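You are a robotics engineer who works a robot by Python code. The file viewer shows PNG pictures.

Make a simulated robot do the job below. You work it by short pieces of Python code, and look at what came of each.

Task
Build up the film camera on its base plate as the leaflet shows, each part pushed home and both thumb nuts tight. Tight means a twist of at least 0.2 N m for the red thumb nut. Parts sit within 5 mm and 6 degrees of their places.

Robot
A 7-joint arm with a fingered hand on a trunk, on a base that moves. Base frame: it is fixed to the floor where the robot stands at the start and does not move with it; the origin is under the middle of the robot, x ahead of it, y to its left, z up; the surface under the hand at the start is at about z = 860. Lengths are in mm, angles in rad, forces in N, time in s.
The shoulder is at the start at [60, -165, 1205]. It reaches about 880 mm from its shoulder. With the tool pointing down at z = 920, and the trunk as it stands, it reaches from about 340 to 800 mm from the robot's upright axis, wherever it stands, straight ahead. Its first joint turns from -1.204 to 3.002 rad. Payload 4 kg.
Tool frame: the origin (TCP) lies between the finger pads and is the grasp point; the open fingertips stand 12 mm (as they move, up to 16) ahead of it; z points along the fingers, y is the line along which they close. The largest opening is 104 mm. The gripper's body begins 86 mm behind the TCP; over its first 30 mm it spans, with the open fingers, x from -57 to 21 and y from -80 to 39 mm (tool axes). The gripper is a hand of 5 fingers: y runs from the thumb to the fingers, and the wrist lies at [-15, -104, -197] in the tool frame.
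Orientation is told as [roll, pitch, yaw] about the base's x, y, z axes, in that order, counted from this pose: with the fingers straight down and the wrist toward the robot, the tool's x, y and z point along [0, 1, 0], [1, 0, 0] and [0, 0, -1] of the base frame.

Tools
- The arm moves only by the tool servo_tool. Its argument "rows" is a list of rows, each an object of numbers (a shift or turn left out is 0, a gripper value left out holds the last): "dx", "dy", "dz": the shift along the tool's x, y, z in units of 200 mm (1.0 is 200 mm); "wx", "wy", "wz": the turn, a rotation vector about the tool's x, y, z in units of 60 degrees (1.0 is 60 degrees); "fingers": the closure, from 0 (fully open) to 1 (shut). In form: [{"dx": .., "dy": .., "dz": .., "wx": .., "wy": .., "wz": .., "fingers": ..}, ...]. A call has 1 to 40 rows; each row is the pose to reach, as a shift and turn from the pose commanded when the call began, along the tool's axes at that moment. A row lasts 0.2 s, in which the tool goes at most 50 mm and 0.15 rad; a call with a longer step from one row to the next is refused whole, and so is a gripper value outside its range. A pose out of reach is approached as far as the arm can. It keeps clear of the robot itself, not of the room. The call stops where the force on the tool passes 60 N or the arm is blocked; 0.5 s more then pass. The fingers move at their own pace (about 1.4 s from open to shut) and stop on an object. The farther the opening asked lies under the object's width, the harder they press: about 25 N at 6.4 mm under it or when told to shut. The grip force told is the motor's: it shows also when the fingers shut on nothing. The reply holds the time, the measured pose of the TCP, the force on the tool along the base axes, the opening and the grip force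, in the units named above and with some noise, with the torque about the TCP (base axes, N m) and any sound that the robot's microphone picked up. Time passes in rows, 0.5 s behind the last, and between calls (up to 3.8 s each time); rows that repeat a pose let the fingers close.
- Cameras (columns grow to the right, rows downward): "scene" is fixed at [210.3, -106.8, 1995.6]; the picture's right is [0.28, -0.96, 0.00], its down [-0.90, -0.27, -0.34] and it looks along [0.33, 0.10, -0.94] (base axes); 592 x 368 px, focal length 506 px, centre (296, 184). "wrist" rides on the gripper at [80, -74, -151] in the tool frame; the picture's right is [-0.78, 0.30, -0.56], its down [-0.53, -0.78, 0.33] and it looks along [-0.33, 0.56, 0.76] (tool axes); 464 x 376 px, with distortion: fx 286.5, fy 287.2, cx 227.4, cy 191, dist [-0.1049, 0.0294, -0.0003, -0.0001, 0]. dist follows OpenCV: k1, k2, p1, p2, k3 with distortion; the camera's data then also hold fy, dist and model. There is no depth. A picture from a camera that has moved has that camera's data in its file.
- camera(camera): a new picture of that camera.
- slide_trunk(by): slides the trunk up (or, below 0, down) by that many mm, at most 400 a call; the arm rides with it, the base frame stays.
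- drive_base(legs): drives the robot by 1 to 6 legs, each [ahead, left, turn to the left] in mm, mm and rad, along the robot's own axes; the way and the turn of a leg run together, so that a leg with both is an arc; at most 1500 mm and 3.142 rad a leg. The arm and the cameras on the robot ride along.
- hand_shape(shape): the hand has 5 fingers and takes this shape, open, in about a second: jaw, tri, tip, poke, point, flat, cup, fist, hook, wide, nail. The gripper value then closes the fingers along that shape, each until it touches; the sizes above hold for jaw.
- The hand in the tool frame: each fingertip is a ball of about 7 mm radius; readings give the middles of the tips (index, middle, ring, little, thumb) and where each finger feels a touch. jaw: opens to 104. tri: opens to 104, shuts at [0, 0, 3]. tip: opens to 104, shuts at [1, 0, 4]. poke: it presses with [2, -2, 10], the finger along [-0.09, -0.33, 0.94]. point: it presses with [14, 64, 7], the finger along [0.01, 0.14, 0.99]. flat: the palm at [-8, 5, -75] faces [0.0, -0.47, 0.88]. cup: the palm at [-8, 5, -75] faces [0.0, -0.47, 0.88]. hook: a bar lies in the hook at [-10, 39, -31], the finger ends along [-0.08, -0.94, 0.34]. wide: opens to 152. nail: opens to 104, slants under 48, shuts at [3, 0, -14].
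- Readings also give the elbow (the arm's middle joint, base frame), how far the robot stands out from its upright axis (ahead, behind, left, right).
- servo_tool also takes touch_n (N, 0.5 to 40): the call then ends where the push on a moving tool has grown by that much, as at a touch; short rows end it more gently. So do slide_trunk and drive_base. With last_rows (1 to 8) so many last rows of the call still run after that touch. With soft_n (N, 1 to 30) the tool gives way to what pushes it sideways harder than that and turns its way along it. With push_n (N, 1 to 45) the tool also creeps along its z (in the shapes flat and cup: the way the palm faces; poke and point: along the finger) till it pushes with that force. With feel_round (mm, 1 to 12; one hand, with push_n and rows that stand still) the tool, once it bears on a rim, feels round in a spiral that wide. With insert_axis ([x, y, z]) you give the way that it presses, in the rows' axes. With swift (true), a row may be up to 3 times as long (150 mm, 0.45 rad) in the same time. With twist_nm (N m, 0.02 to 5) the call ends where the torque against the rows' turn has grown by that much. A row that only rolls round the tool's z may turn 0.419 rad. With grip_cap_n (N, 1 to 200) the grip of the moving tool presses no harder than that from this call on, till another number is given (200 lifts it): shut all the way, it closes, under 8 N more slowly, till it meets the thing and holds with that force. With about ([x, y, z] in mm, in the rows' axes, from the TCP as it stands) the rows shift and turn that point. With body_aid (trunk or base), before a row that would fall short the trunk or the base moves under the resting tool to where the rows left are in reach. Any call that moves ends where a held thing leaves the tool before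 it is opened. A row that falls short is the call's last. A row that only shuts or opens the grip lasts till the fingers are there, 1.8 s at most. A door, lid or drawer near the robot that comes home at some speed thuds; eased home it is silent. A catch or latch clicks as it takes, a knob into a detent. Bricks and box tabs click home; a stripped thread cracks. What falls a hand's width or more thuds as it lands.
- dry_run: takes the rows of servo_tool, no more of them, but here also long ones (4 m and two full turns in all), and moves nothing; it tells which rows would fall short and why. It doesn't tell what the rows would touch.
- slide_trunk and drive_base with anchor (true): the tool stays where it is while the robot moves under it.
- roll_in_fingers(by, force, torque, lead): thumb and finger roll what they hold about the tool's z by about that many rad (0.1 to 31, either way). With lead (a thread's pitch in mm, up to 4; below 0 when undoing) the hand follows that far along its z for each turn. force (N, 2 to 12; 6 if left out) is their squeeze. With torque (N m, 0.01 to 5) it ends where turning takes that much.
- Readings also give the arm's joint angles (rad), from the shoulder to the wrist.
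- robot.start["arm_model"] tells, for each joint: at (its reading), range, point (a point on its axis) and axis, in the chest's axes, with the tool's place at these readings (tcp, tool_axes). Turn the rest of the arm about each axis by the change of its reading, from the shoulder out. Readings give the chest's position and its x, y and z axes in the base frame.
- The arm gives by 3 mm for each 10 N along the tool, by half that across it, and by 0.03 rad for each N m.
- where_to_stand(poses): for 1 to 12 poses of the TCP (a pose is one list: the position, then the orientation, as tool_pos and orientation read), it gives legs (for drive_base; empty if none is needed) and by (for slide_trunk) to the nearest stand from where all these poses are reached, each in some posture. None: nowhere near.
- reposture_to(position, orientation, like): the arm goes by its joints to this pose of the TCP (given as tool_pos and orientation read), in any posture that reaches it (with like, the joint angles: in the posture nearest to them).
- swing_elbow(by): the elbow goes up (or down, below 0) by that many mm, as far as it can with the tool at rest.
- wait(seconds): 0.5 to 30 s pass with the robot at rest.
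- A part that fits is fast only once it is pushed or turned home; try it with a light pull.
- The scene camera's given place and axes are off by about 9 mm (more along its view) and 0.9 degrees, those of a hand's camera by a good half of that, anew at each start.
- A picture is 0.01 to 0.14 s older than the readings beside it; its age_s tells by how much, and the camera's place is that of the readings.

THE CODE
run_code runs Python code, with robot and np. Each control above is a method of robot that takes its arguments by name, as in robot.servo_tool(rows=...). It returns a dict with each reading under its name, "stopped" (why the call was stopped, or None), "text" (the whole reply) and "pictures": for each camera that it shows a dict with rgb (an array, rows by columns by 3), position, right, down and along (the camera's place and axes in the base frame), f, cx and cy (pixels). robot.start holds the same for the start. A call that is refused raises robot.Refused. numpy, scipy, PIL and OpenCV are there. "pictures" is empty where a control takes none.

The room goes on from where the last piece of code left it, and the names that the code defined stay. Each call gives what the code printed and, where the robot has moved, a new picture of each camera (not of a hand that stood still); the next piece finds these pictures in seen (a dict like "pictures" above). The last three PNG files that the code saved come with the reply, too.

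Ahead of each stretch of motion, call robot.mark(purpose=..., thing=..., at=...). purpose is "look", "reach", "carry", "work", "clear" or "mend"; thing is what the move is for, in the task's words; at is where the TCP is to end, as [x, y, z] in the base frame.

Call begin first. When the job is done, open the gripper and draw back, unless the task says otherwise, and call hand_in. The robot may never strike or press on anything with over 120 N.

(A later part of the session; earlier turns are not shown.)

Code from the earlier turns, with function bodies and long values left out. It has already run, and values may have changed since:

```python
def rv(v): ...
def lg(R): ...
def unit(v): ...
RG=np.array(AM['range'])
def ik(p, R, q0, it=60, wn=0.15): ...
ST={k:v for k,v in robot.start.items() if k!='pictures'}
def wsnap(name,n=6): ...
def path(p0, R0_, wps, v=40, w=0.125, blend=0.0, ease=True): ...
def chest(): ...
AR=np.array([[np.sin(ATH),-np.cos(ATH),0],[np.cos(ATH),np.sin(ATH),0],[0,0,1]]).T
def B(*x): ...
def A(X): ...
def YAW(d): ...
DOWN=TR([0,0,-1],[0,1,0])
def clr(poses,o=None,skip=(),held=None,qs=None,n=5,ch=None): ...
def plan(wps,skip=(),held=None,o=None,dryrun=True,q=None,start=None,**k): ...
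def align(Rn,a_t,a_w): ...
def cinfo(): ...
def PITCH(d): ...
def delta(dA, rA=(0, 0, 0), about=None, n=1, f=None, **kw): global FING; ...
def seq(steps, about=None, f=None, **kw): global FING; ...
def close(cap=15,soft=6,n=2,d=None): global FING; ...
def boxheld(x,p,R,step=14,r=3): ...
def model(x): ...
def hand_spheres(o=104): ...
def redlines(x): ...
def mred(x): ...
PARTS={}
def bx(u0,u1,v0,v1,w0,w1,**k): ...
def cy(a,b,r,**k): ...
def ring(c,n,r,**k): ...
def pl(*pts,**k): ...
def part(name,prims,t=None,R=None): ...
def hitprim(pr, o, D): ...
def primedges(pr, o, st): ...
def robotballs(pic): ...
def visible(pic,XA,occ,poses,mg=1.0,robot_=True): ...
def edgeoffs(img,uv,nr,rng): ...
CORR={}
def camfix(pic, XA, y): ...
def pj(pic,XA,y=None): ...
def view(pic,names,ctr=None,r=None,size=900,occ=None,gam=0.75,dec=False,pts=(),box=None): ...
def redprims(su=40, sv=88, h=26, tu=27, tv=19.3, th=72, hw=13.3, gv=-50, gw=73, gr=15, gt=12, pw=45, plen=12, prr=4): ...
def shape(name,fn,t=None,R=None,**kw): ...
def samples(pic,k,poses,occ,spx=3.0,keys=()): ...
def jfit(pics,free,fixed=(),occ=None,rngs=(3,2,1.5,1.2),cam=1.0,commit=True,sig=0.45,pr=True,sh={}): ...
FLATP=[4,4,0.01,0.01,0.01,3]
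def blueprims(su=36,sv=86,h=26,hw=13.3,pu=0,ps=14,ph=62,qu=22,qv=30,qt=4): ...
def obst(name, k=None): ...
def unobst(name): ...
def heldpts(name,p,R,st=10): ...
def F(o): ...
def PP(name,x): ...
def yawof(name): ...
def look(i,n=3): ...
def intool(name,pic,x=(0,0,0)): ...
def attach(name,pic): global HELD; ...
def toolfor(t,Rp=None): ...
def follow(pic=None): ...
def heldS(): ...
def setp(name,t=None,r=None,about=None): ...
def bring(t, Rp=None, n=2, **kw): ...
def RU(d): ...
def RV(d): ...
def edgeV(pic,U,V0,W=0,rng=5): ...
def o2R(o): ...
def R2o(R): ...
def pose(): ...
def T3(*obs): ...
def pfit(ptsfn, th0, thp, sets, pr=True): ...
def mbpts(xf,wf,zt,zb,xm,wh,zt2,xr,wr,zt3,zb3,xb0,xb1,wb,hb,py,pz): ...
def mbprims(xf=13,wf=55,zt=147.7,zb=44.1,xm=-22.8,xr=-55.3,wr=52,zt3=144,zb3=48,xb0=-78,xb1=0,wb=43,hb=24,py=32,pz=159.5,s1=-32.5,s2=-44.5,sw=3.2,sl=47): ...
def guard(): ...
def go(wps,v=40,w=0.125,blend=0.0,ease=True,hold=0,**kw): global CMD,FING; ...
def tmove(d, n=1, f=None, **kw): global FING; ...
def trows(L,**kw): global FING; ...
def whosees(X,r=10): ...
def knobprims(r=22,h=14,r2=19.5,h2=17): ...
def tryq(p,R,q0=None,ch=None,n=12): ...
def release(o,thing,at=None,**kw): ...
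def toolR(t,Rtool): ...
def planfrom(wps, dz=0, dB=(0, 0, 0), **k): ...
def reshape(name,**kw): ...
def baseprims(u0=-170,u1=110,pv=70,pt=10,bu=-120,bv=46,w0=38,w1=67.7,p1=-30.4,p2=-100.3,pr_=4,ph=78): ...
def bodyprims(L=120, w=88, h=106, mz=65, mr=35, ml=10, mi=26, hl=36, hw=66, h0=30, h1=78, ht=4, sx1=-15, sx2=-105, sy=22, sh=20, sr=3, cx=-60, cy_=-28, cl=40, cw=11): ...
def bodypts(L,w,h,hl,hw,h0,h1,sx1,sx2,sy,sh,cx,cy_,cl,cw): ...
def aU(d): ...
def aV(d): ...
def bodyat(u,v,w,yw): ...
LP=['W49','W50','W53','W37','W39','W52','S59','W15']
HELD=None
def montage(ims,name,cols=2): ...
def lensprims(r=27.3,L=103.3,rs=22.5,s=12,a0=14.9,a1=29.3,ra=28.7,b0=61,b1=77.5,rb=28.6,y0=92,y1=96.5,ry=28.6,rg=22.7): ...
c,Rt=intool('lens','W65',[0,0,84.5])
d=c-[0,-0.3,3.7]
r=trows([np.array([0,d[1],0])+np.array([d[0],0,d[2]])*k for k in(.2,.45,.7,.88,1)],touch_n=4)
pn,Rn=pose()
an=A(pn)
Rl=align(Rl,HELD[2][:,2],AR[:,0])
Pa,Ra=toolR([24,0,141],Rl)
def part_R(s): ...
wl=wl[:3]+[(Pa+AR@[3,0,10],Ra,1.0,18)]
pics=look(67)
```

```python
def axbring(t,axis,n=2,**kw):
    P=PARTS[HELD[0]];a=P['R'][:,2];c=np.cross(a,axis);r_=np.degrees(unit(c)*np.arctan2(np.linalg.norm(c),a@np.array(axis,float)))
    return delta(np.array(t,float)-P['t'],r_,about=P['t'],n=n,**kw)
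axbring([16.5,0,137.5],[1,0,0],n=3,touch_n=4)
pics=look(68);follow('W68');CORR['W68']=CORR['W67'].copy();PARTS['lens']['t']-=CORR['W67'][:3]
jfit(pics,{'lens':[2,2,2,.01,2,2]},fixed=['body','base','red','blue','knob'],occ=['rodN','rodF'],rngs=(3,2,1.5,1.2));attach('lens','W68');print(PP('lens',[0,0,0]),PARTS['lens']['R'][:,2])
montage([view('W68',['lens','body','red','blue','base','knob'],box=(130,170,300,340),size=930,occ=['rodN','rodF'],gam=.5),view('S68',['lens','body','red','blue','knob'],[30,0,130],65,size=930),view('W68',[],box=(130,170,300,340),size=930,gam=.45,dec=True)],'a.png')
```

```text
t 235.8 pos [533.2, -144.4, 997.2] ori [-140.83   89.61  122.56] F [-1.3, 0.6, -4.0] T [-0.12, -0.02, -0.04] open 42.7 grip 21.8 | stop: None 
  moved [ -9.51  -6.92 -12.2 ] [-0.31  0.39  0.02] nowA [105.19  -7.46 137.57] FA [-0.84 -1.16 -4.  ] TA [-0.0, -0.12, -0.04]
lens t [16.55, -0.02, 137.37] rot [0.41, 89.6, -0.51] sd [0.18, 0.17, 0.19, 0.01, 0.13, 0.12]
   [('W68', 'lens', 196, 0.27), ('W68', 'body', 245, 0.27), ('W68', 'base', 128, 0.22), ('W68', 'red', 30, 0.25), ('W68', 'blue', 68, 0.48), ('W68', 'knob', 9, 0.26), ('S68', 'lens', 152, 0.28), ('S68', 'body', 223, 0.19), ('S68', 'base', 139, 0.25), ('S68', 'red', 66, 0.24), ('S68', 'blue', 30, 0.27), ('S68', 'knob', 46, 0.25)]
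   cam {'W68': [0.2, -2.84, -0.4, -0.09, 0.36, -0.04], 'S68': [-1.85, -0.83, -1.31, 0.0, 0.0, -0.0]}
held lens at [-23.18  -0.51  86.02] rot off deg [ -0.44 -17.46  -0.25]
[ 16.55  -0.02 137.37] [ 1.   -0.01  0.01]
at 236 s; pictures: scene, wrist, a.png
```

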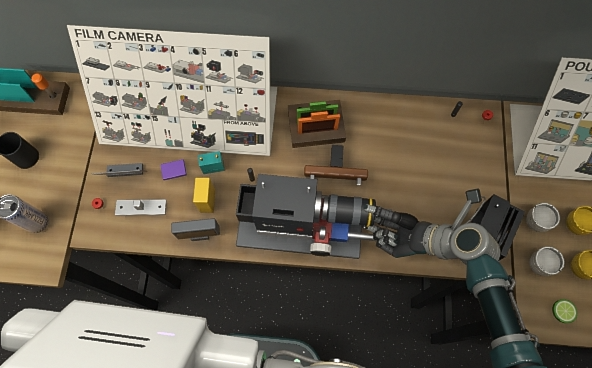

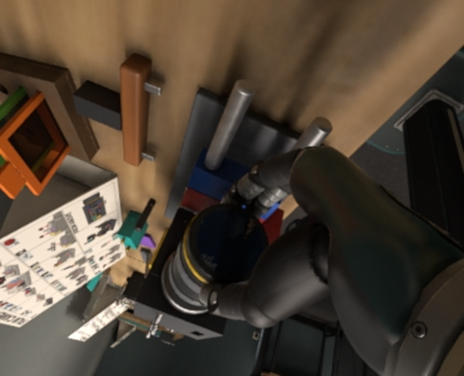

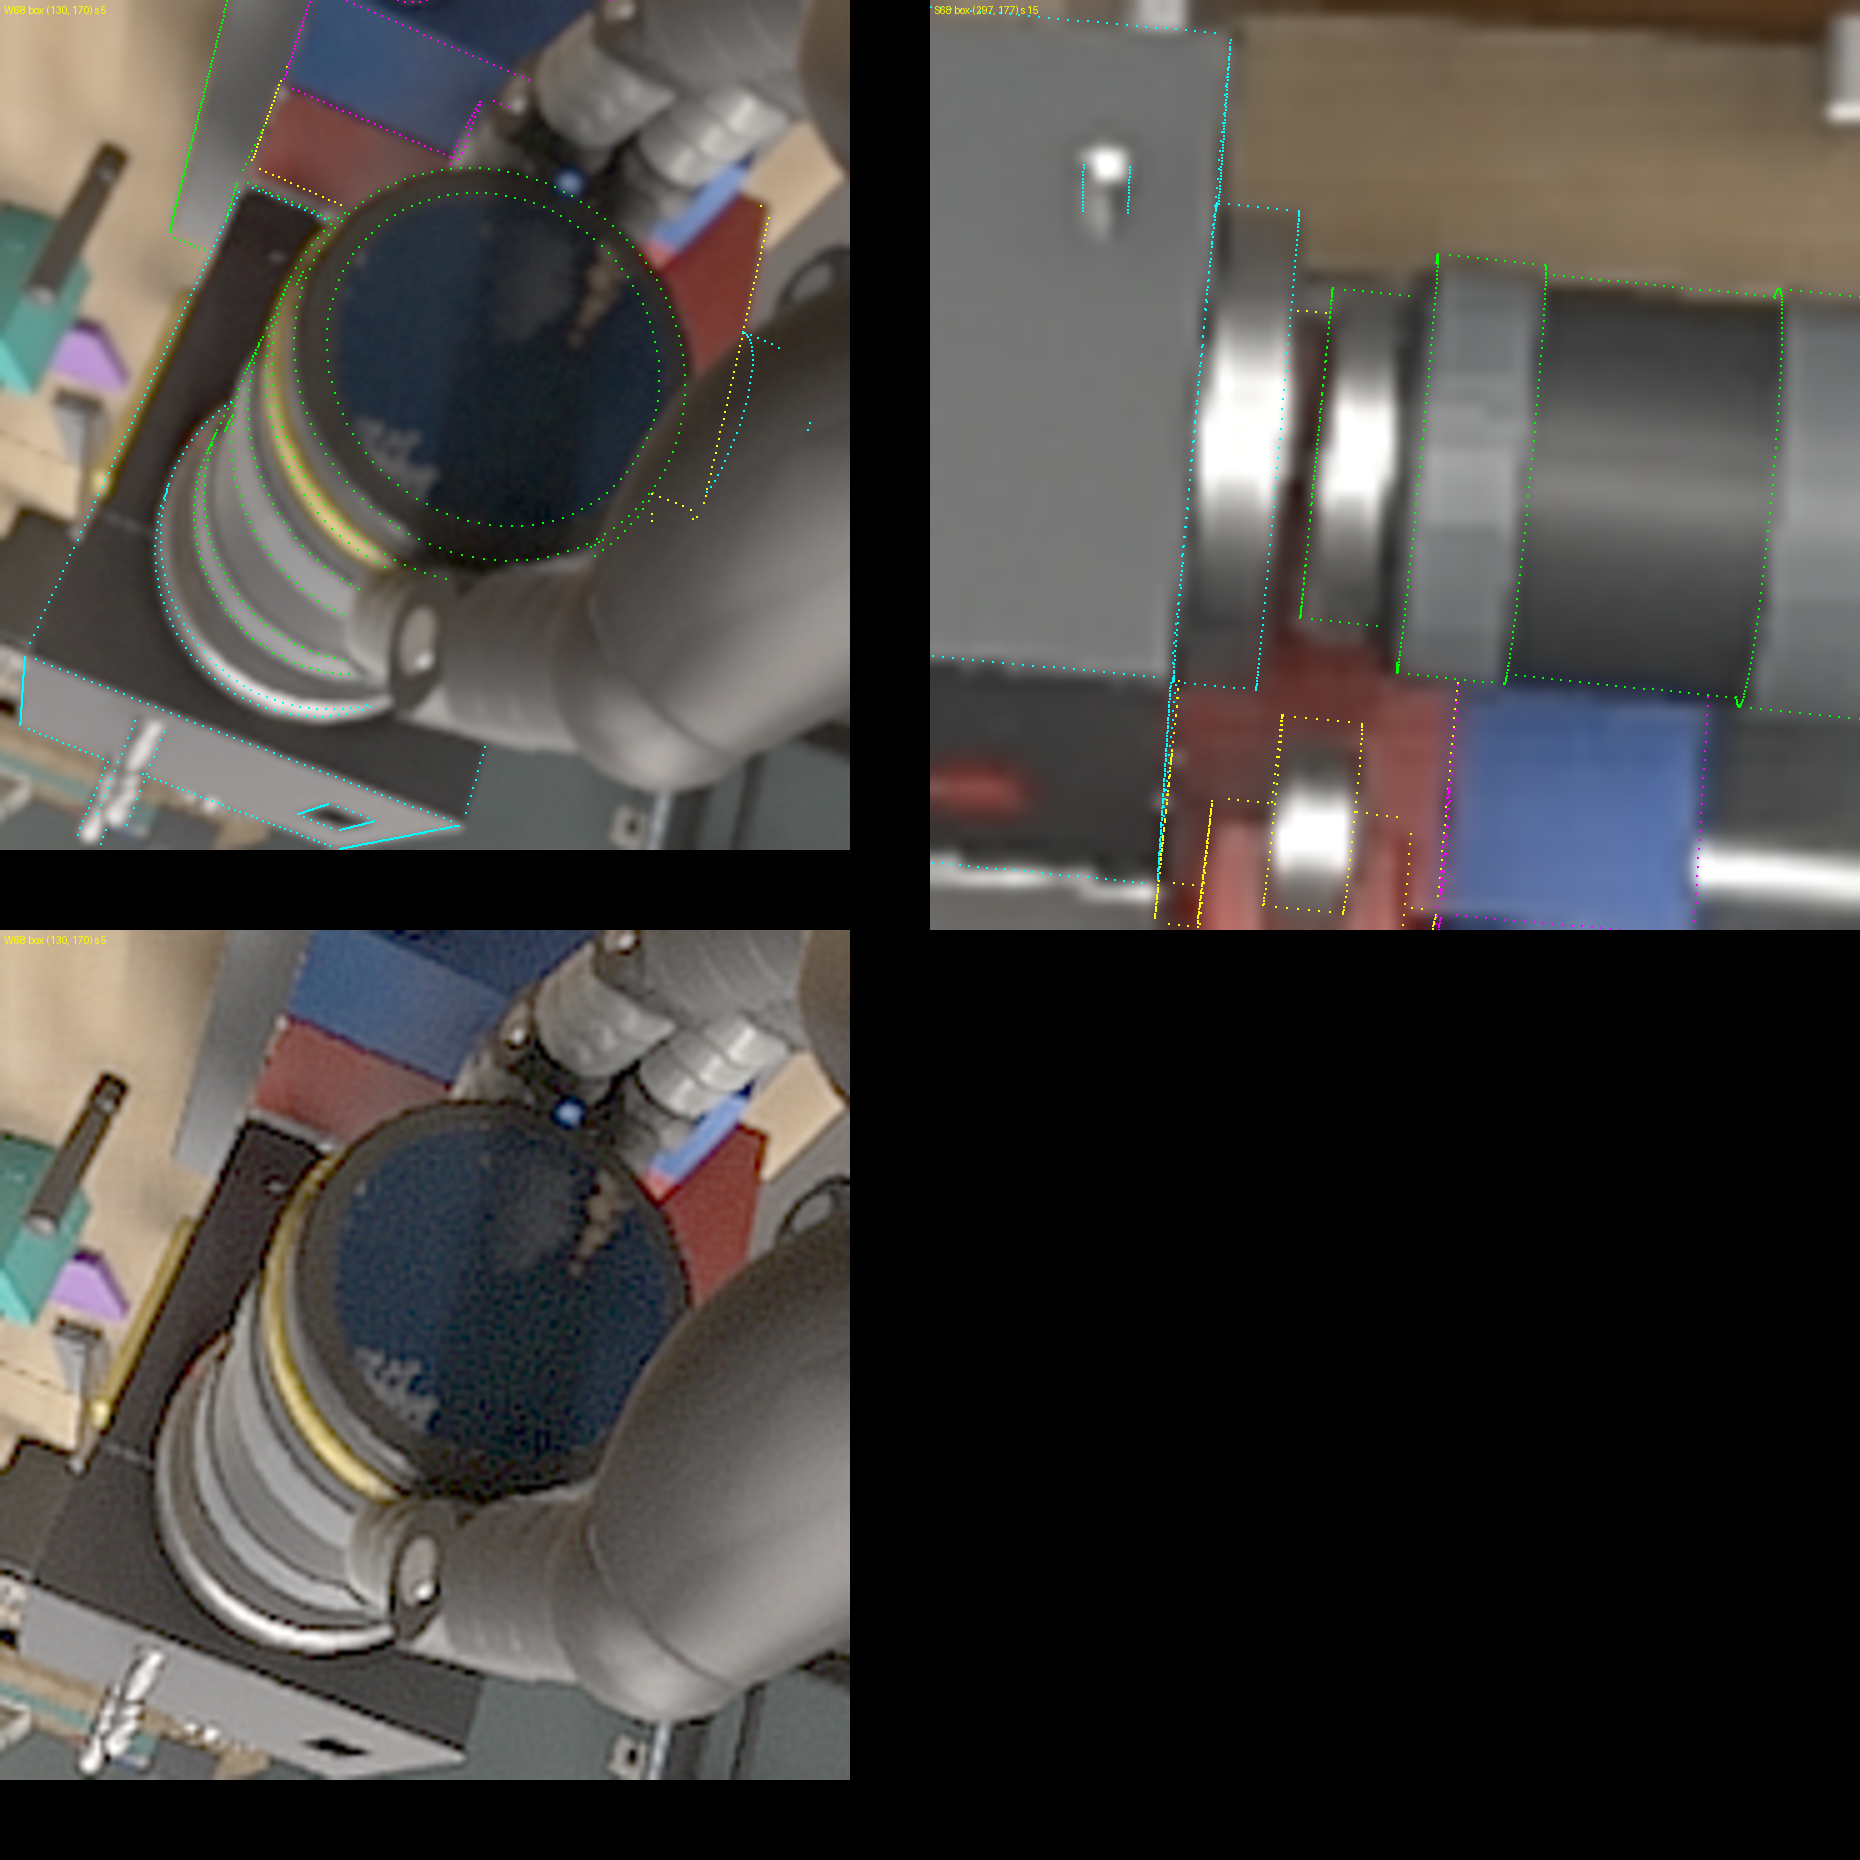

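```python
robot.mark(purpose='work',thing='lens',at=(pose()[0]+AR@[-17,0,0]).round().tolist())
r=seq([([-u,0.4,0],[0,0.3,0.4]) for u in(3,6,9,12,15,18,21,24,27)],about=PARTS['lens']['t'],touch_n=9);cinfo();print(ST.get('heard'))
pics=look(69,2);follow('W69');CORR['W69']=CORR['W68'].copy();PARTS['lens']['t']-=CORR['W68'][:3]
jfit(pics,{'lens':[2,2,2,.01,2,2]},fixed=['body','base','red','blue','knob'],occ=['rodN','rodF'],rngs=(3,2,1.5,1.2));attach('lens','W69');print(PP('lens',[0,0,0]),PARTS['lens']['R'][:,2])
montage([view('W69',['lens','body','red','blue','base','knob'],box=(130,170,300,340),size=930,occ=['rodN','rodF'],gam=.5),view('S69',['lens','body','red','blue','knob'],[30,0,130],65,size=930)],'a.png')
```

```text
t 238.1 pos [531.6, -131.0, 997.9] ori [-145.47   89.15  118.14] F [-0.7, -5.0, -1.9] T [-0.05, -0.03, -0.02] open 43.1 grip 22.0 | stop: stopped in row 9: the force on the tool changed by as much as was asked; the commanded pose now lies on the row's line, as far along as the tool got {'heard': 'snap', 'stopped in row 9': "the force on the tool changed by as much as was asked; the commanded pose now lies on the row's line, as far along as the tool got"}
  moved [-14.19   1.6   -1.45] [-0.02  0.35  0.45] nowA [ 91.    -5.86 136.12] FA [ 4.77 -1.65 -1.9 ] TA [0.02, -0.05, -0.02]
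  tips [[8.4, 29.3, 4.3], [-8.0, 28.3, 4.2], [-0.1, -34.6, 2.2]] touch [[7.3, 25.8, 4.2], [-9.4, 24.4, 4.6], None, None, [0.6, -29.8, 2.6]] dz [-0.1, 0.4, None, None, 0.4]
snap
lens t [1.36, 0.62, 137.48] rot [0.1, 90.24, -0.38] sd [0.18, 0.17, 0.2, 0.01, 0.14, 0.12]
   [('W69', 'lens', 185, 0.25), ('W69', 'body', 242, 0.31), ('W69', 'base', 148, 0.23), ('W69', 'red', 45, 0.2), ('W69', 'blue', 70, 0.25), ('W69', 'knob', 10, 0.17), ('S69', 'lens', 126, 0.28), ('S69', 'body', 223, 0.2), ('S69', 'base', 136, 0.24), ('S69', 'red', 64, 0.27), ('S69', 'blue', 31, 0.26), ('S69', 'knob', 45, 0.28)]
   cam {'W69': [0.54, -2.6, -0.27, -0.03, 0.17, -0.12], 'S69': [-1.75, -0.91, -0.97, 0.0, 0.0, -0.0]}
held lens at [-22.88  -0.71  86.54] rot off deg [ -0.35 -17.2   -0.21]
[  1.36   0.62 137.48] [ 1.   -0.01 -0.  ]
at 238 s; pictures: scene, wrist, a.png
```

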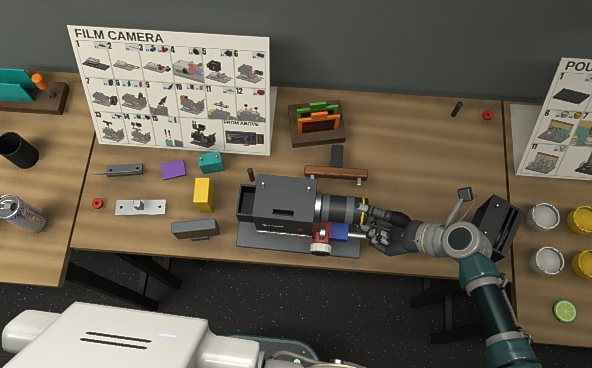

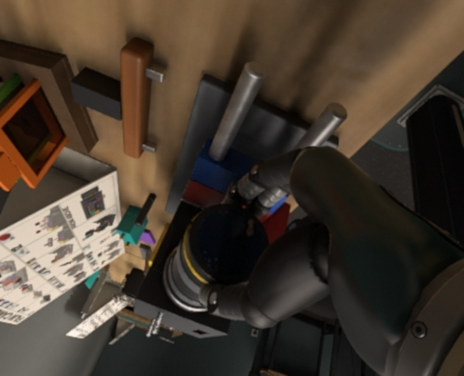

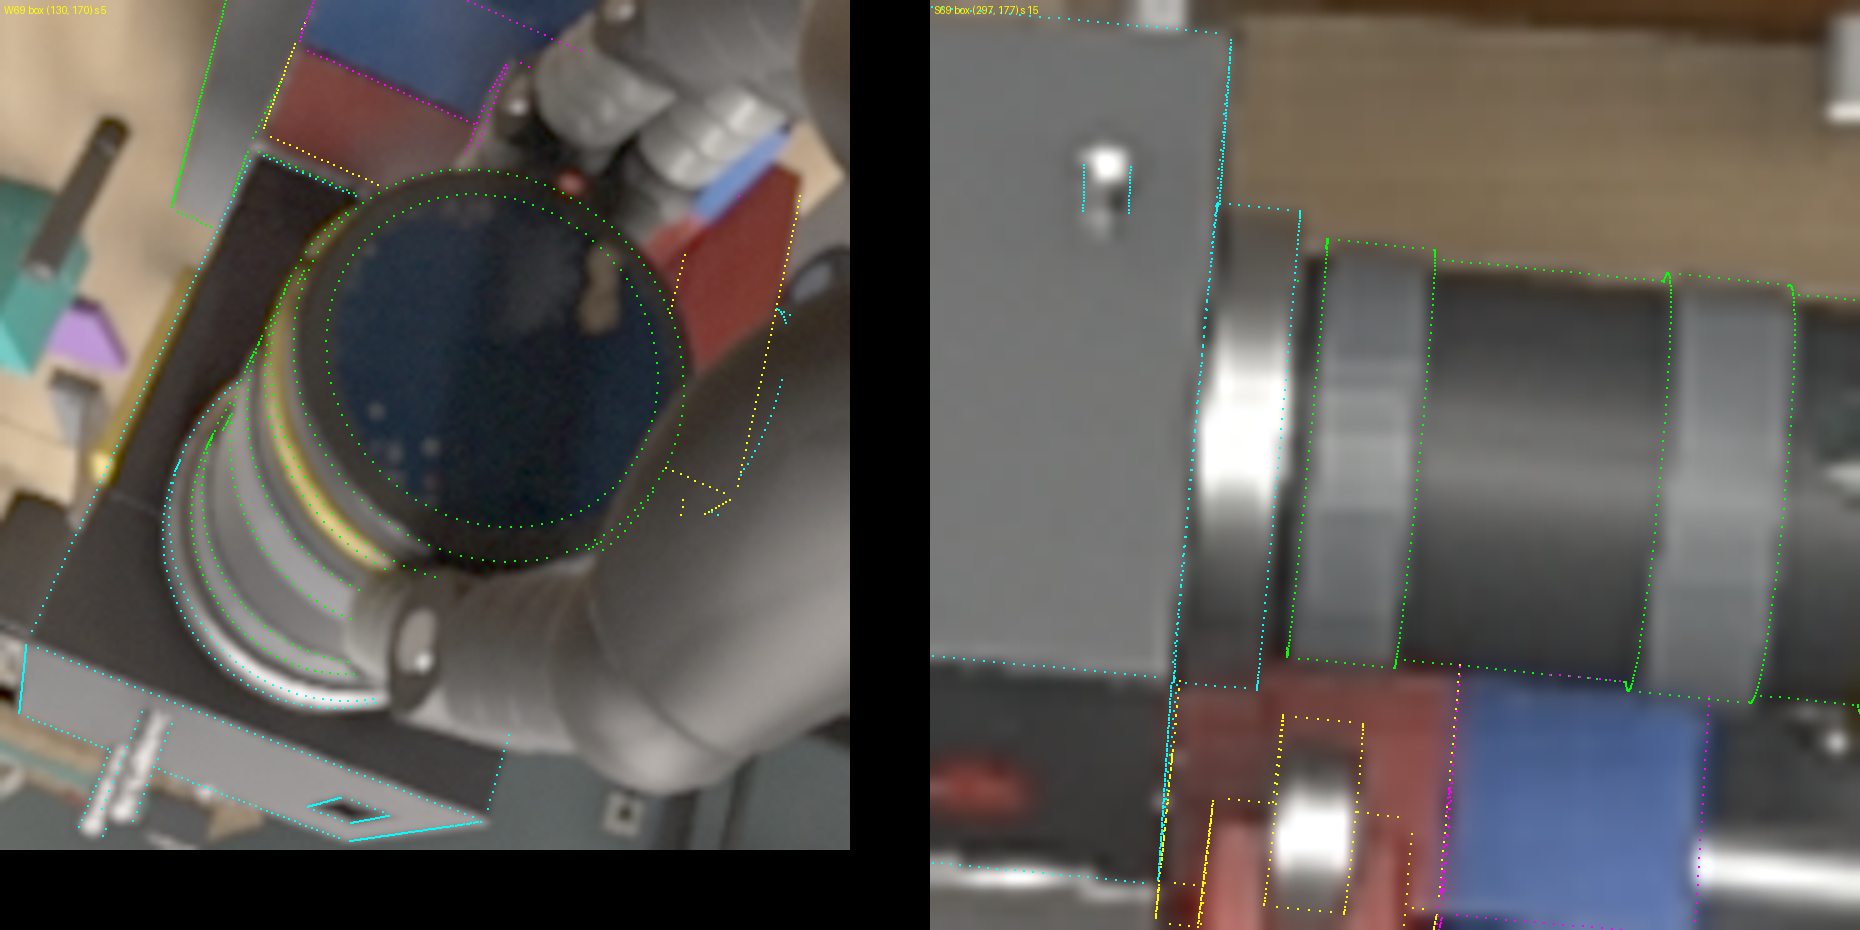

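```python
def mbprims(xf=15,wf=55.6,zt=147.5,zb=43.2,xm=-20.6,xr=-53.1,wr=52.8,zt3=143.3,zb3=47.6,xb0=-75.6,xb1=10,wb=43,hb=24,py=32,px_=0,pz=159.5,s1=-27.5,s2=-38.6,sw=3.3,sl=47.4,hz=12.5,tw=3):
    P=[bx(xm,xf,-wf,wf,zb,zt),bx(xr,xm,-wr,wr,zb3,zt3),bx(xb0,xb1,-wb,wb,0,hb),bx(xr,xm,-15,15,hb,zb3,noedge=1)]
    P+=[cy([px_,s*py,zt],[px_,s*py,pz],3,ends='',wt=.4) for s in(-1,1)]
    P+=[pl([x-sw,-sl,zt3],[x+sw,-sl,zt3],[x+sw,sl,zt3],[x-sw,sl,zt3],[x-sw,-sl,zt3]) for x in(s1,s2)]
    P+=[ring([x,y,hz],[1,0,0],7.7) for x in(xb0,xb1) for y in(-30,30)]
    return P
shape('mbox',mbprims);setp('lens',[1.3,0,137.3]);PARTS['lens']['R']=aV(90);obst('lens');HELD=None
ws=whosees(PP('mbox',[-20,0,60]),25);print(ws)
MP=['W48','W65','W66','W51','S53','S57','S65']
for it in range(2): jfit(MP,{'mbox':FLATP},sh={'mbox':dict(xf=1,wf=1,zt=1,zb=1,xm=1,xr=1,wr=1,zt3=1,zb3=2,xb0=2,xb1=4,wb=2,hb=3,s1=1,s2=1,sw=.5,sl=1,hz=1.5)},rngs=(3,2,1.5,1.2),pr=it==1)
montage([view('W65',['mbox'],box=(350,90,464,220),size=900,gam=.5),view('S57',['mbox'],[370,-10,80],95,gam=.5),view('W51',['mbox'],box=(280,270,390,376),size=900,gam=.5),view('W48',['mbox'],box=(140,210,350,376),size=900,gam=.5)],'a.png')
```

```text
[('W66', 487), ('W65', 501), ('W0', 515)]
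mbox t [349.11, 0.13, 0.0] rot [0.0, -0.0, 156.65] sd [0.49, 0.37, 0.01, 0.01, 0.01, 0.07]
  shape mbox {'xf': (14.9, 0.4), 'wf': (55.2, 0.1), 'zt': (148.6, 0.3), 'zb': (43.6, 0.3), 'xm': (-21.6, 0.4), 'xr': (-54.2, 0.4), 'wr': (52.3, 0.2), 'zt3': (146.6, 0.4), 'zb3': (47.4, 0.9), 'xb0': (-75.8, 0.5), 'xb1': (8.0, 0.4), 'wb': (42.7, 0.2), 'hb': (22.7, 0.4), 's1': (-28.2, 0.4), 's2': (-35.6, 0.4), 'sw': (3.7, 0.1), 'sl': (47.2, 0.2), 'hz': (14.3, 0.4)}
   [('W48', 'mbox', 174, 0.15), ('W65', 'mbox', 132, 0.22), ('W66', 'mbox', 114, 0.19), ('W51', 'mbox', 3, 0.04), ('S53', 'mbox', 218, 0.11), ('S57', 'mbox', 221, 0.11), ('S65', 'mbox', 219, 0.12)]
   cam {'W48': [-1.43, -0.45, 0.11, -0.02, 0.34, -0.08], 'W65': [-0.22, -0.06, -0.46, 0.25, 0.12, -0.05], 'W66': [-0.15, -0.31, -0.1, 0.1, 0.0, -0.17], 'W51': [0.01, -0.36, -0.06, -0.06, 0.02, -0.08], 'S53': [-1.39, -0.52, -0.61, 0.0, -0.0, -0.0], 'S57': [-1.35, -0.54, -0.66, 0.0, -0.0, -0.0], 'S65': [-1.34, -0.53, -0.67, 0.0, -0.0, -0.0]}
at 238 s; pictures: a.png
```

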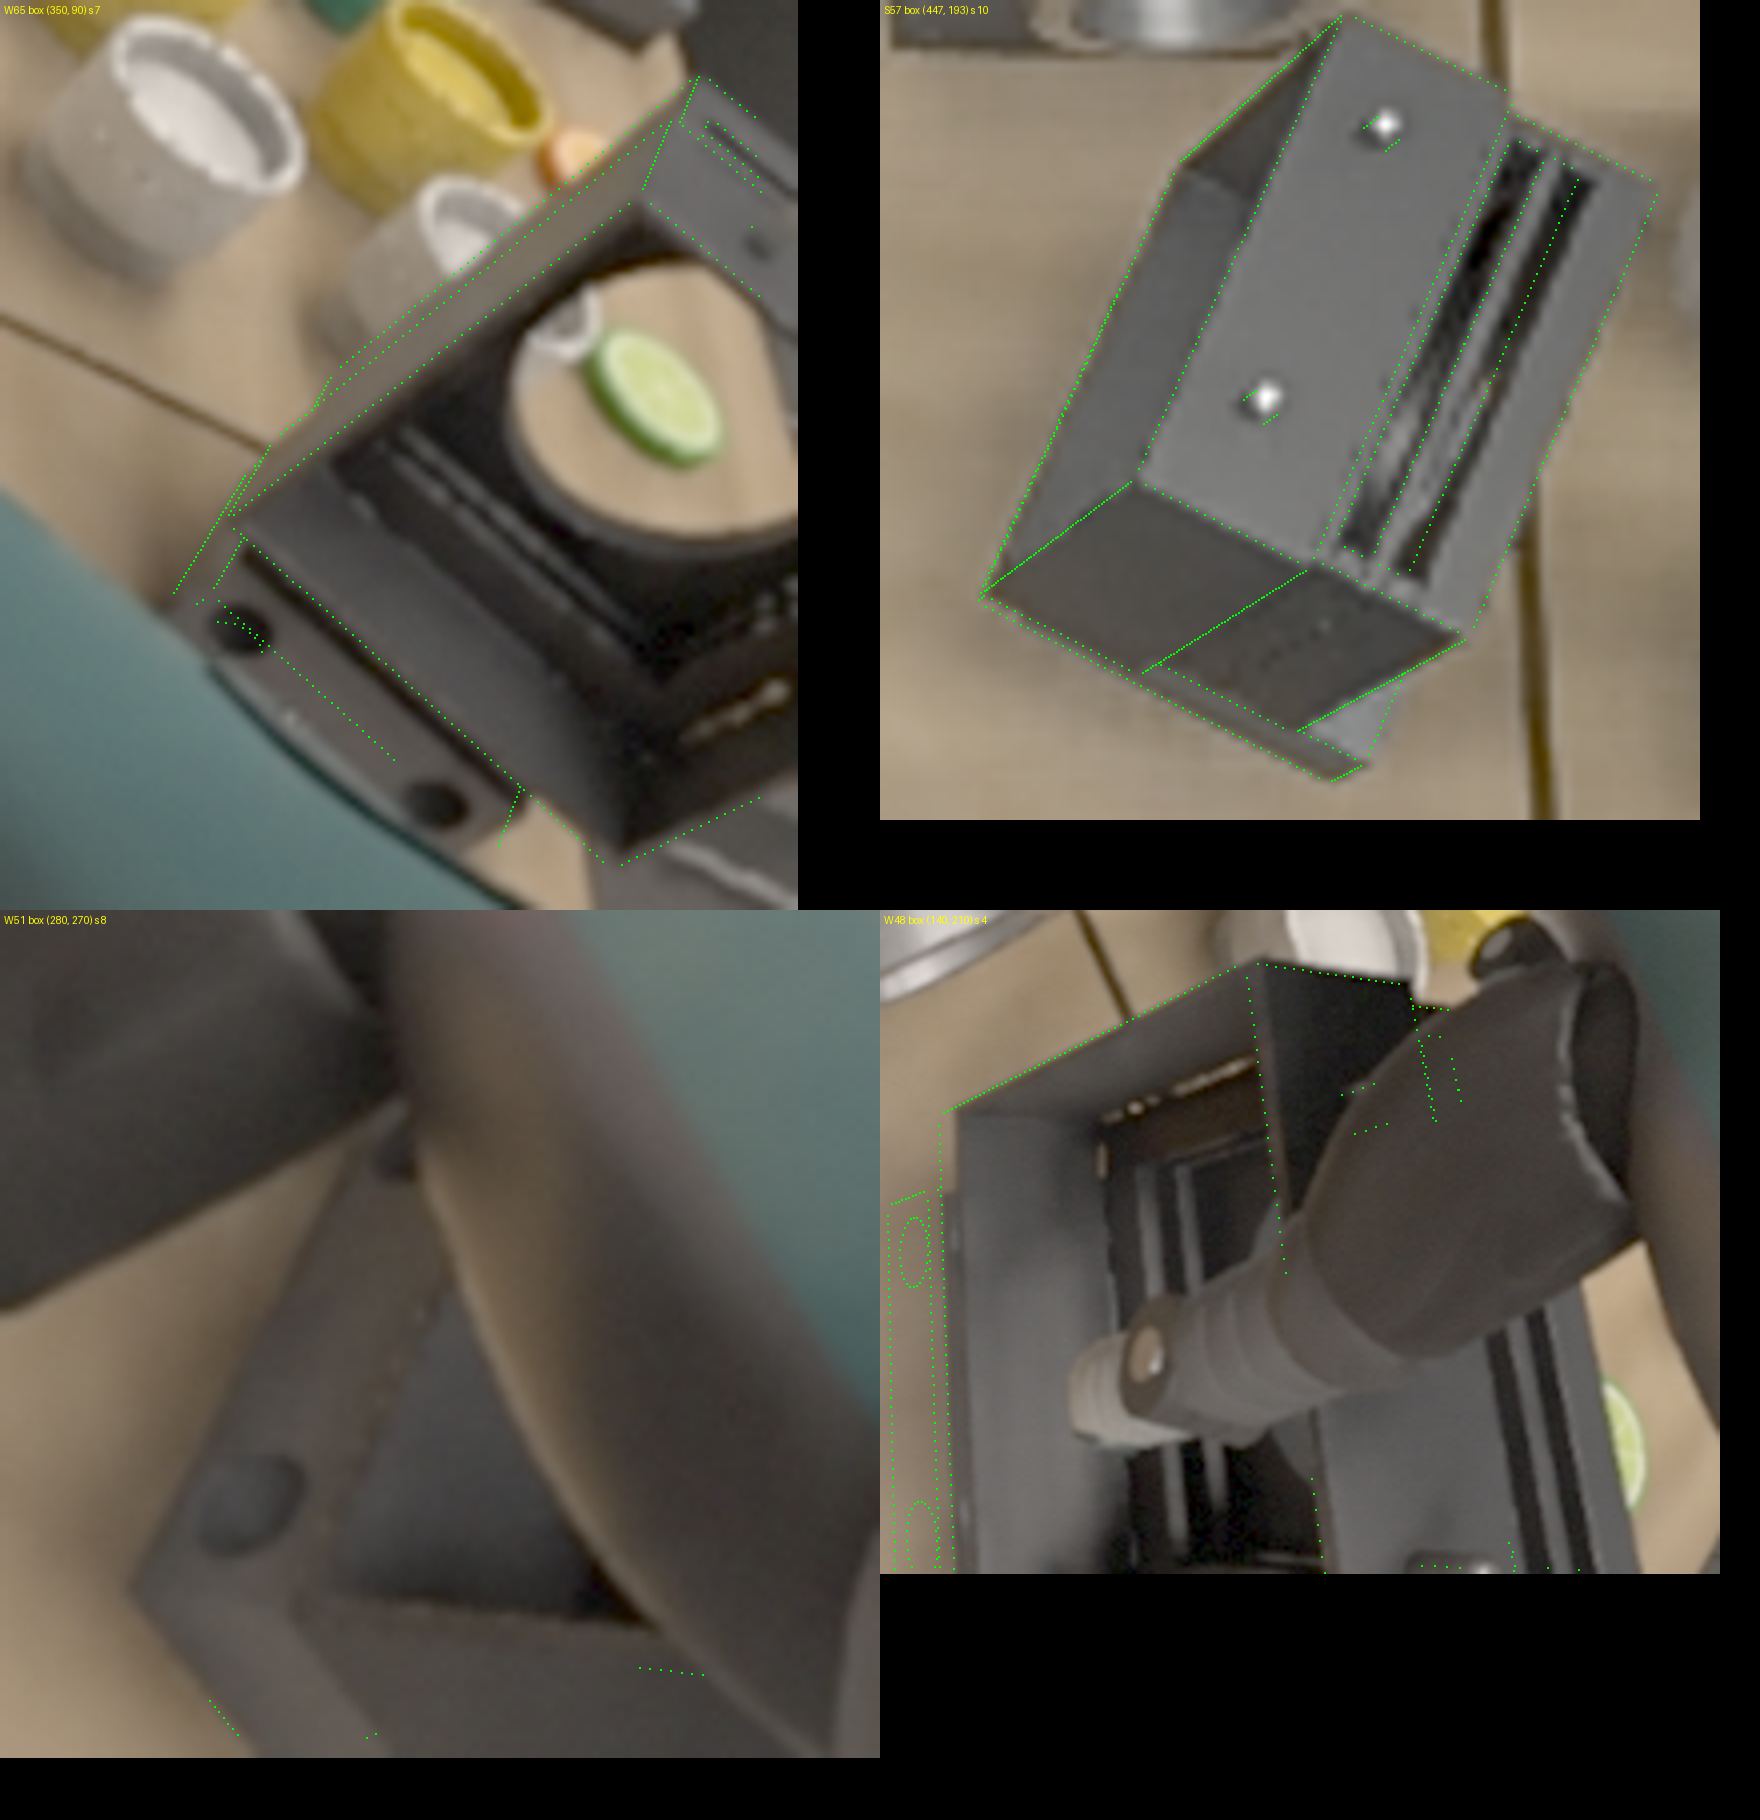

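```python
def mb2(xb1,hz,wb,hb,xf,wf,zb,zt): return {'hF':(xb1,-30,hz),'hN':(xb1,30,hz),'bNT':(xb1,wb,hb),'bNB':(xb1,wb,0),'bFT':(xb1,-wb,hb),'bFB':(xb1,-wb,0),'FB+':(xf,wf,zb),'FT-':(xf,-wf,zt),'FT+':(xf,wf,zt),'FB-':(xf,-wf,zb)}
th,out=pfit(mb2,dict(xb1=-3,hz=12.5,wb=43,hb=24,xf=14,wf=55,zb=44,zt=148),dict(xb1=8,hz=3,wb=2,hb=3,xf=3,wf=1,zb=3,zt=1),[(PARTS['mbox']['t'],PARTS['mbox']['R'],[.5,.5,.01,.01,.01,.2],
 [('W65',(350,90),7,{'hF':(240,630),'hN':(435,805),'bNT':(525,805),'bNB':(465,850),'FB+':(622,850),'FT-':(642,210)}),('W51',(280,270),8,{'hN':(253,597),'bNB':(130,680)}),('W48',(140,210),4,{'bFB':(64,285),'FB-':(76,203),'FT-':(378,52)}),('S57',(447,193),10,{'FB+':(100,598),'FT+':(258,482),'FT-':(462,12),'FB-':(300,165)})])])
reshape('mbox',xb1=th['xb1'],hz=th['hz'],xf=th['xf'],hb=24,wb=43.3,s2=-38.8,s1=-28,sw=3.2,zt3=144.5)
montage([view('W65',['mbox'],box=(350,90,464,220),size=800,gam=.5),view('W66',['mbox'],box=(364,100,464,220),size=800,gam=.45),view('W52',['mbox'],box=(290,280,390,376),size=900,gam=.5),view('W69',['mbox'],size=900,gam=.5)],'a.png')
```

```text
{'xb1': (-2.9, 1.0), 'hz': (13.0, 0.8), 'wb': (42.6, 0.8), 'hb': (28.4, 1.2), 'xf': (12.9, 0.8), 'wf': (54.8, 0.4), 'zb': (46.5, 0.9), 'zt': (148.5, 0.5)}
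 t [349.28   0.52   0.  ] yaw 156.5 z [ 0. -0.  1.] tilt 0.0
 big res [(('W65', 'bNB'), [-5.5, 2.0]), (('W65', 'FT-'), [0.0, -2.9]), (('W51', 'hN'), [0.2, 1.4]), (('W48', 'bFB'), [-3.6, 2.4]), (('S57', 'FB+'), [1.5, -0.6]), (('S57', 'FT-'), [1.3, 0.5]), (('S57', 'FB-'), [1.1, -0.0])]
at 238 s; pictures: a.png
```

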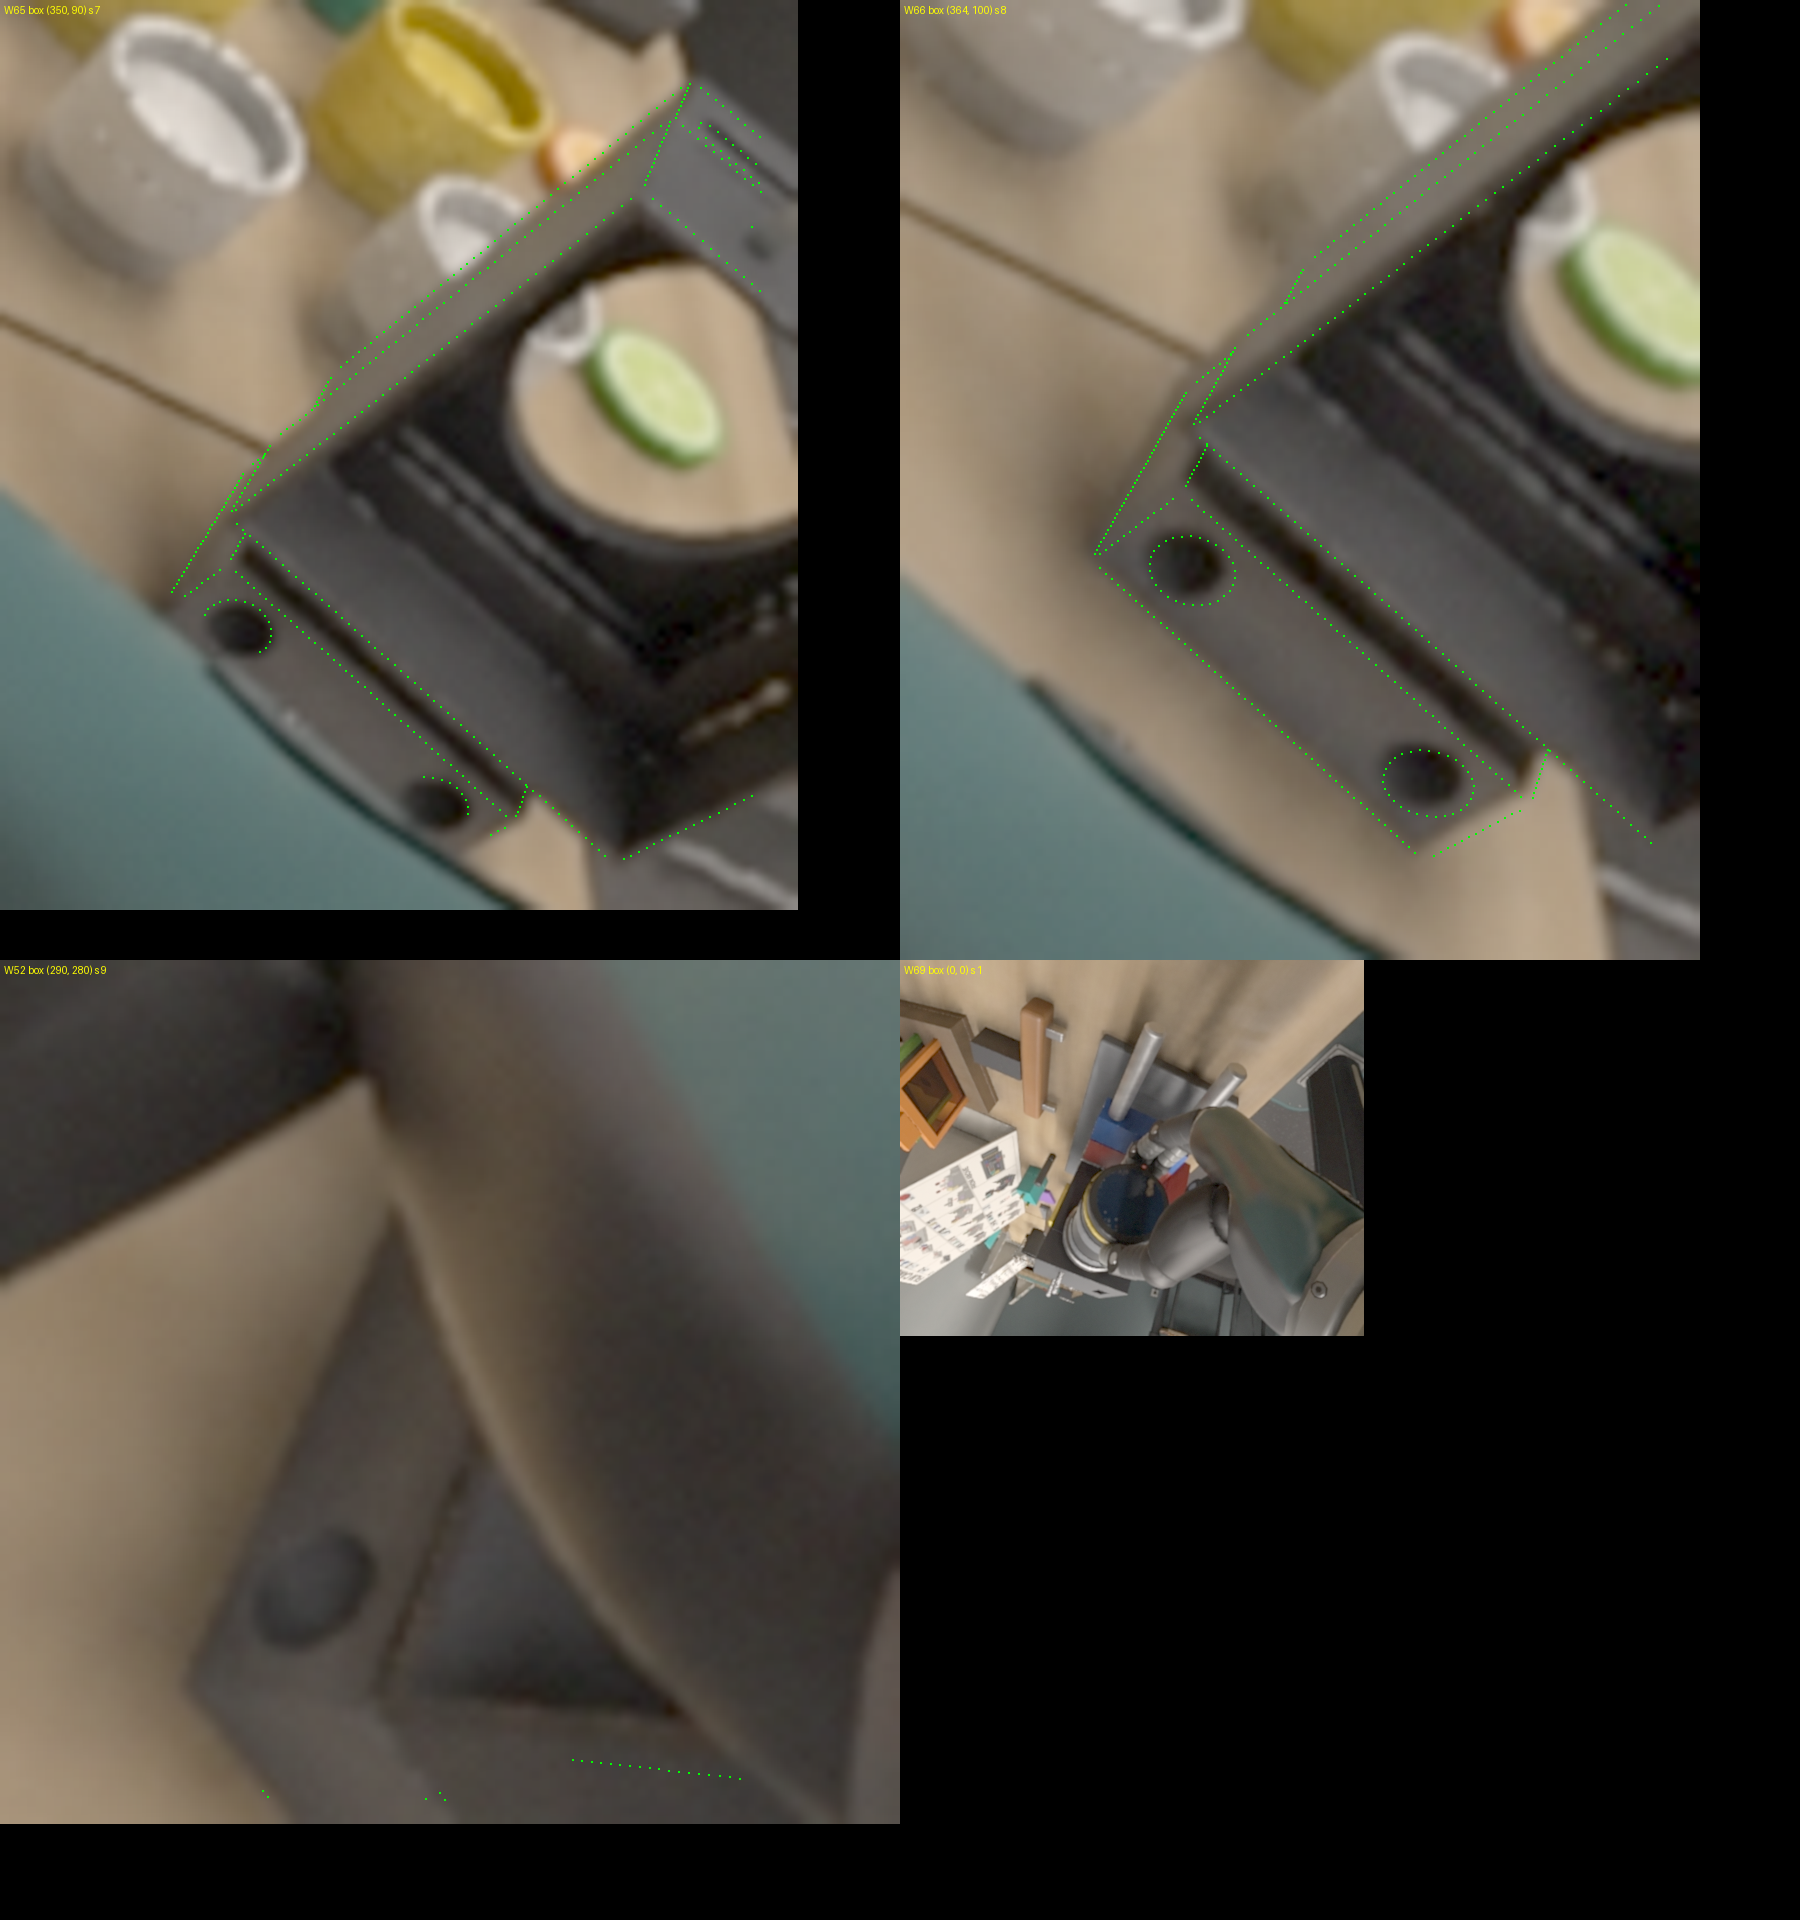

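```python
reshape('mbox',hb=25.5,xb1=-3.5,hz=13,xf=13.5,zb=45);obst('mbox')
pn,Rn=pose();an=A(pn);print(an,ST['joint angles'])
g=PP('mbox',[-40,0,142]);print(g)
def chain(wps,q=None,start=None,ch=None,pr=True):
    c,Rc=ch or chest();p0,R=start or pose();ps=path(p0,R,wps);q=np.array(ST['joint angles'] if q is None else q);qs=[];worst=0
    for x in ps:
        q,e1,e2=ik(Rc.T@(x[0]-c),Rc.T@x[1],q,it=12,wn=0.05);qs.append(q);worst=max(worst,e1+300*e2)
    Q=np.array(qs)
    if pr: print('  rows',len(ps),'err %.1f'%worst,'q',np.round(q,2).tolist(),'margin',np.round(np.minimum(Q-RG[:,0],RG[:,1]-Q).min(0),2).tolist(),'maxstep %.2f'%np.abs(np.diff(Q,axis=0)).max())
    return ps,qs
for yw,dy in((156.6,-156.6),(-23.4,203.4)):
    Rg=YAW(yw)@DOWN;print(yw)
    ps,qs=chain([(B(an+[40,0,5]),Rn),(B(an+[70,0,70]),rv(lg(Rg@Rn.T)*.2)@Rn),(B(g+[-30,0,75]),rv(lg(Rg@Rn.T)*.9)@Rn),(B(g),Rg)])
    ps2,qs2=chain([(B(g+[0,0,45]),Rg)]+[(B(g+[0,0,45]+(np.array([215,0,182])-g-[0,0,45])*s),YAW(dy*s)@Rg) for s in(.33,.66,1)]+[(B(112,0,182),YAW(dy)@Rg)],q=qs[-1],start=(B(g),Rg))
    print(np.round(qs[::5],2).tolist(),np.round(qs2[::5],2).tolist())
```

```text
[ 91.81  -5.69 135.61] [-0.213, 1.042, -0.18, 1.735, 1.948, -0.969, 1.676]
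[385.83 -15.72 142.  ]
156.6
  rows 21 err 151.2 q [-1.13, 2.39, -0.04, 0.97, 2.83, -1.43, 2.98] margin [0.02, 0.18, 2.15, 0.62, 0.03, 0.58, 0.02] maxstep 0.17
  rows 28 err 1314.4 q [-1.13, 2.55, 2.11, 2.49, 2.67, 1.99, 2.92] margin [0.02, 0.02, 0.41, 0.02, 0.02, 0.02, 0.02] maxstep 1.35
[[-0.22, 1.05, -0.15, 1.7, 1.98, -1.0, 1.64], [-0.67, 1.4, 0.31, 1.89, 1.99, -0.98, 2.28], [-0.65, 1.54, 0.38, 1.79, 1.89, -1.27, 2.87], [-0.76, 2.12, 0.02, 1.49, 2.42, -1.24, 2.98], [-1.13, 2.39, -0.04, 0.97, 2.83, -1.43, 2.98]] [[-1.13, 2.39, -0.05, 0.98, 2.83, -1.45, 2.98], [-1.13, 2.34, -0.07, 1.02, 2.84, -1.5, 2.98], [-1.12, 2.24, -0.06, 1.1, 2.84, -1.44, 2.98], [-0.96, 2.15, -0.15, 1.29, 2.84, -1.25, 2.98], [-0.6, 2.09, -0.35, 1.76, 2.84, -0.61, 2.98], [-1.13, 2.55, 2.14, 2.49, 2.84, 1.99, 2.98]]
-23.4
  rows 20 err 0.0 q [-0.6, 1.06, 0.47, 1.82, 0.81, -0.92, 0.53] margin [0.53, 1.16, 1.95, 0.61, 0.85, 0.76, 1.36] maxstep 0.12
  rows 34 err 5.5 q [1.17, 0.88, -1.4, 1.59, 1.75, -1.92, -2.38] margin [0.51, 1.28, 1.16, 0.64, 0.98, 0.02, 0.41] maxstep 0.17
[[-0.22, 1.05, -0.15, 1.7, 1.98, -1.0, 1.64], [-0.29, 1.34, 0.04, 1.78, 1.9, -1.11, 1.5], [-0.49, 1.37, 0.35, 1.81, 1.54, -1.2, 1.2], [-0.59, 1.2, 0.59, 1.89, 1.11, -1.22, 0.79]] [[-0.6, 1.06, 0.51, 1.84, 0.82, -0.96, 0.52], [-0.63, 1.09, 0.62, 1.79, 1.3, -0.95, -0.2], [-0.43, 1.18, 0.43, 1.62, 1.72, -1.14, -0.94], [0.06, 1.23, -0.06, 1.45, 1.88, -1.45, -1.47], [0.48, 1.11, -0.41, 1.36, 1.76, -1.82, -1.88], [0.79, 1.06, -0.82, 1.37, 1.69, -1.99, -2.28], [1.12, 1.01, -1.32, 1.51, 1.66, -1.99, -2.6]]
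at 238 s; pictures: none, as the robot has not moved
```

```python
Rg=YAW(156.6)@DOWN
w1=[(B(an+[38,0,3]),Rn),(B(an+[85,-5,75]),RV(55)@YAW(-65)@DOWN),(B(260,-10,235),RV(10)@YAW(10)@DOWN),(B(340,-10,225),YAW(95)@DOWN),(B(g+[0,0,65]),Rg),(B(g),Rg)]
ps,qs=chain(w1);print(np.round(qs[::4],2));clr(ps,o=104,qs=qs)
ps2,qs2=chain([(B(g+[0,0,45]),Rg)]+[(B(g+[0,0,45]+(np.array([215,0,182])-g-[0,0,45])*s),YAW(-156.6*s)@Rg) for s in(.33,.66,1)]+[(B(112,0,182),DOWN)],q=qs[-1],start=(B(g),Rg));print(np.round(qs2[::4],2))
```

```text
rows 44 err 20.5 q [1.1, 1.11, -1.39, 0.92, 1.69, -1.89, -2.93] margin [0.59, 1.15, 1.18, 0.52, 0.86, 0.02, 0.07] maxstep 0.18
[[-0.22  1.05 -0.15  1.7   1.98 -1.    1.64]
 [-0.27  1.25 -0.05  1.78  1.86 -1.03  1.54]
 [-0.52  1.4   0.27  1.95  1.61 -1.03  1.48]
 [-0.53  1.3   0.4   1.97  1.45 -1.09  1.04]
 [-0.55  1.19  0.52  1.99  1.37 -1.09  0.53]
 [-0.55  1.09  0.61  1.98  1.41 -1.07 -0.06]
 [-0.4   1.17  0.49  1.72  1.76 -1.22 -0.75]
 [-0.04  1.3   0.08  1.46  1.97 -1.44 -1.33]
 [ 0.43  1.22 -0.28  1.24  1.85 -1.8  -1.79]
 [ 0.8   1.18 -0.7   1.06  1.74 -1.99 -2.29]
 [ 1.16  1.18 -1.3   1.02  1.7  -1.99 -2.79]]
clear: [('mbox#1', -1, 'row43', 's5'), ('mbox#0', 2, 'row43', 's5'), ('rodN', 4, 'row0', 's7'), ('rodF', 17, 'row0', 's0'), ('blue#0', 17, 'row0', 's5')]
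  rows 28 err 0.0 q [0.87, 1.38, -1.33, 2.31, 0.55, -1.02, 1.21] margin [1.79, 0.91, 1.17, 0.21, 0.61, 0.06, 0.09] maxstep 0.37
[[ 1.13  1.12 -1.4   0.95  1.69 -1.91 -2.91]
 [ 1.16  1.2  -1.38  1.03  1.91 -1.87 -2.53]
 [ 1.08  1.32 -1.34  1.18  2.12 -1.61 -2.09]
 [ 0.99  1.47 -1.32  1.43  2.24 -1.23 -1.67]
 [ 0.93  1.6  -1.35  1.7   2.18 -0.78 -1.17]
 [ 0.86  1.66 -1.33  1.97  1.53 -0.47 -0.14]
 [ 0.87  1.58 -1.35  2.19  0.7  -0.74  1.02]]
at 238 s; pictures: none, as the robot has not moved
```

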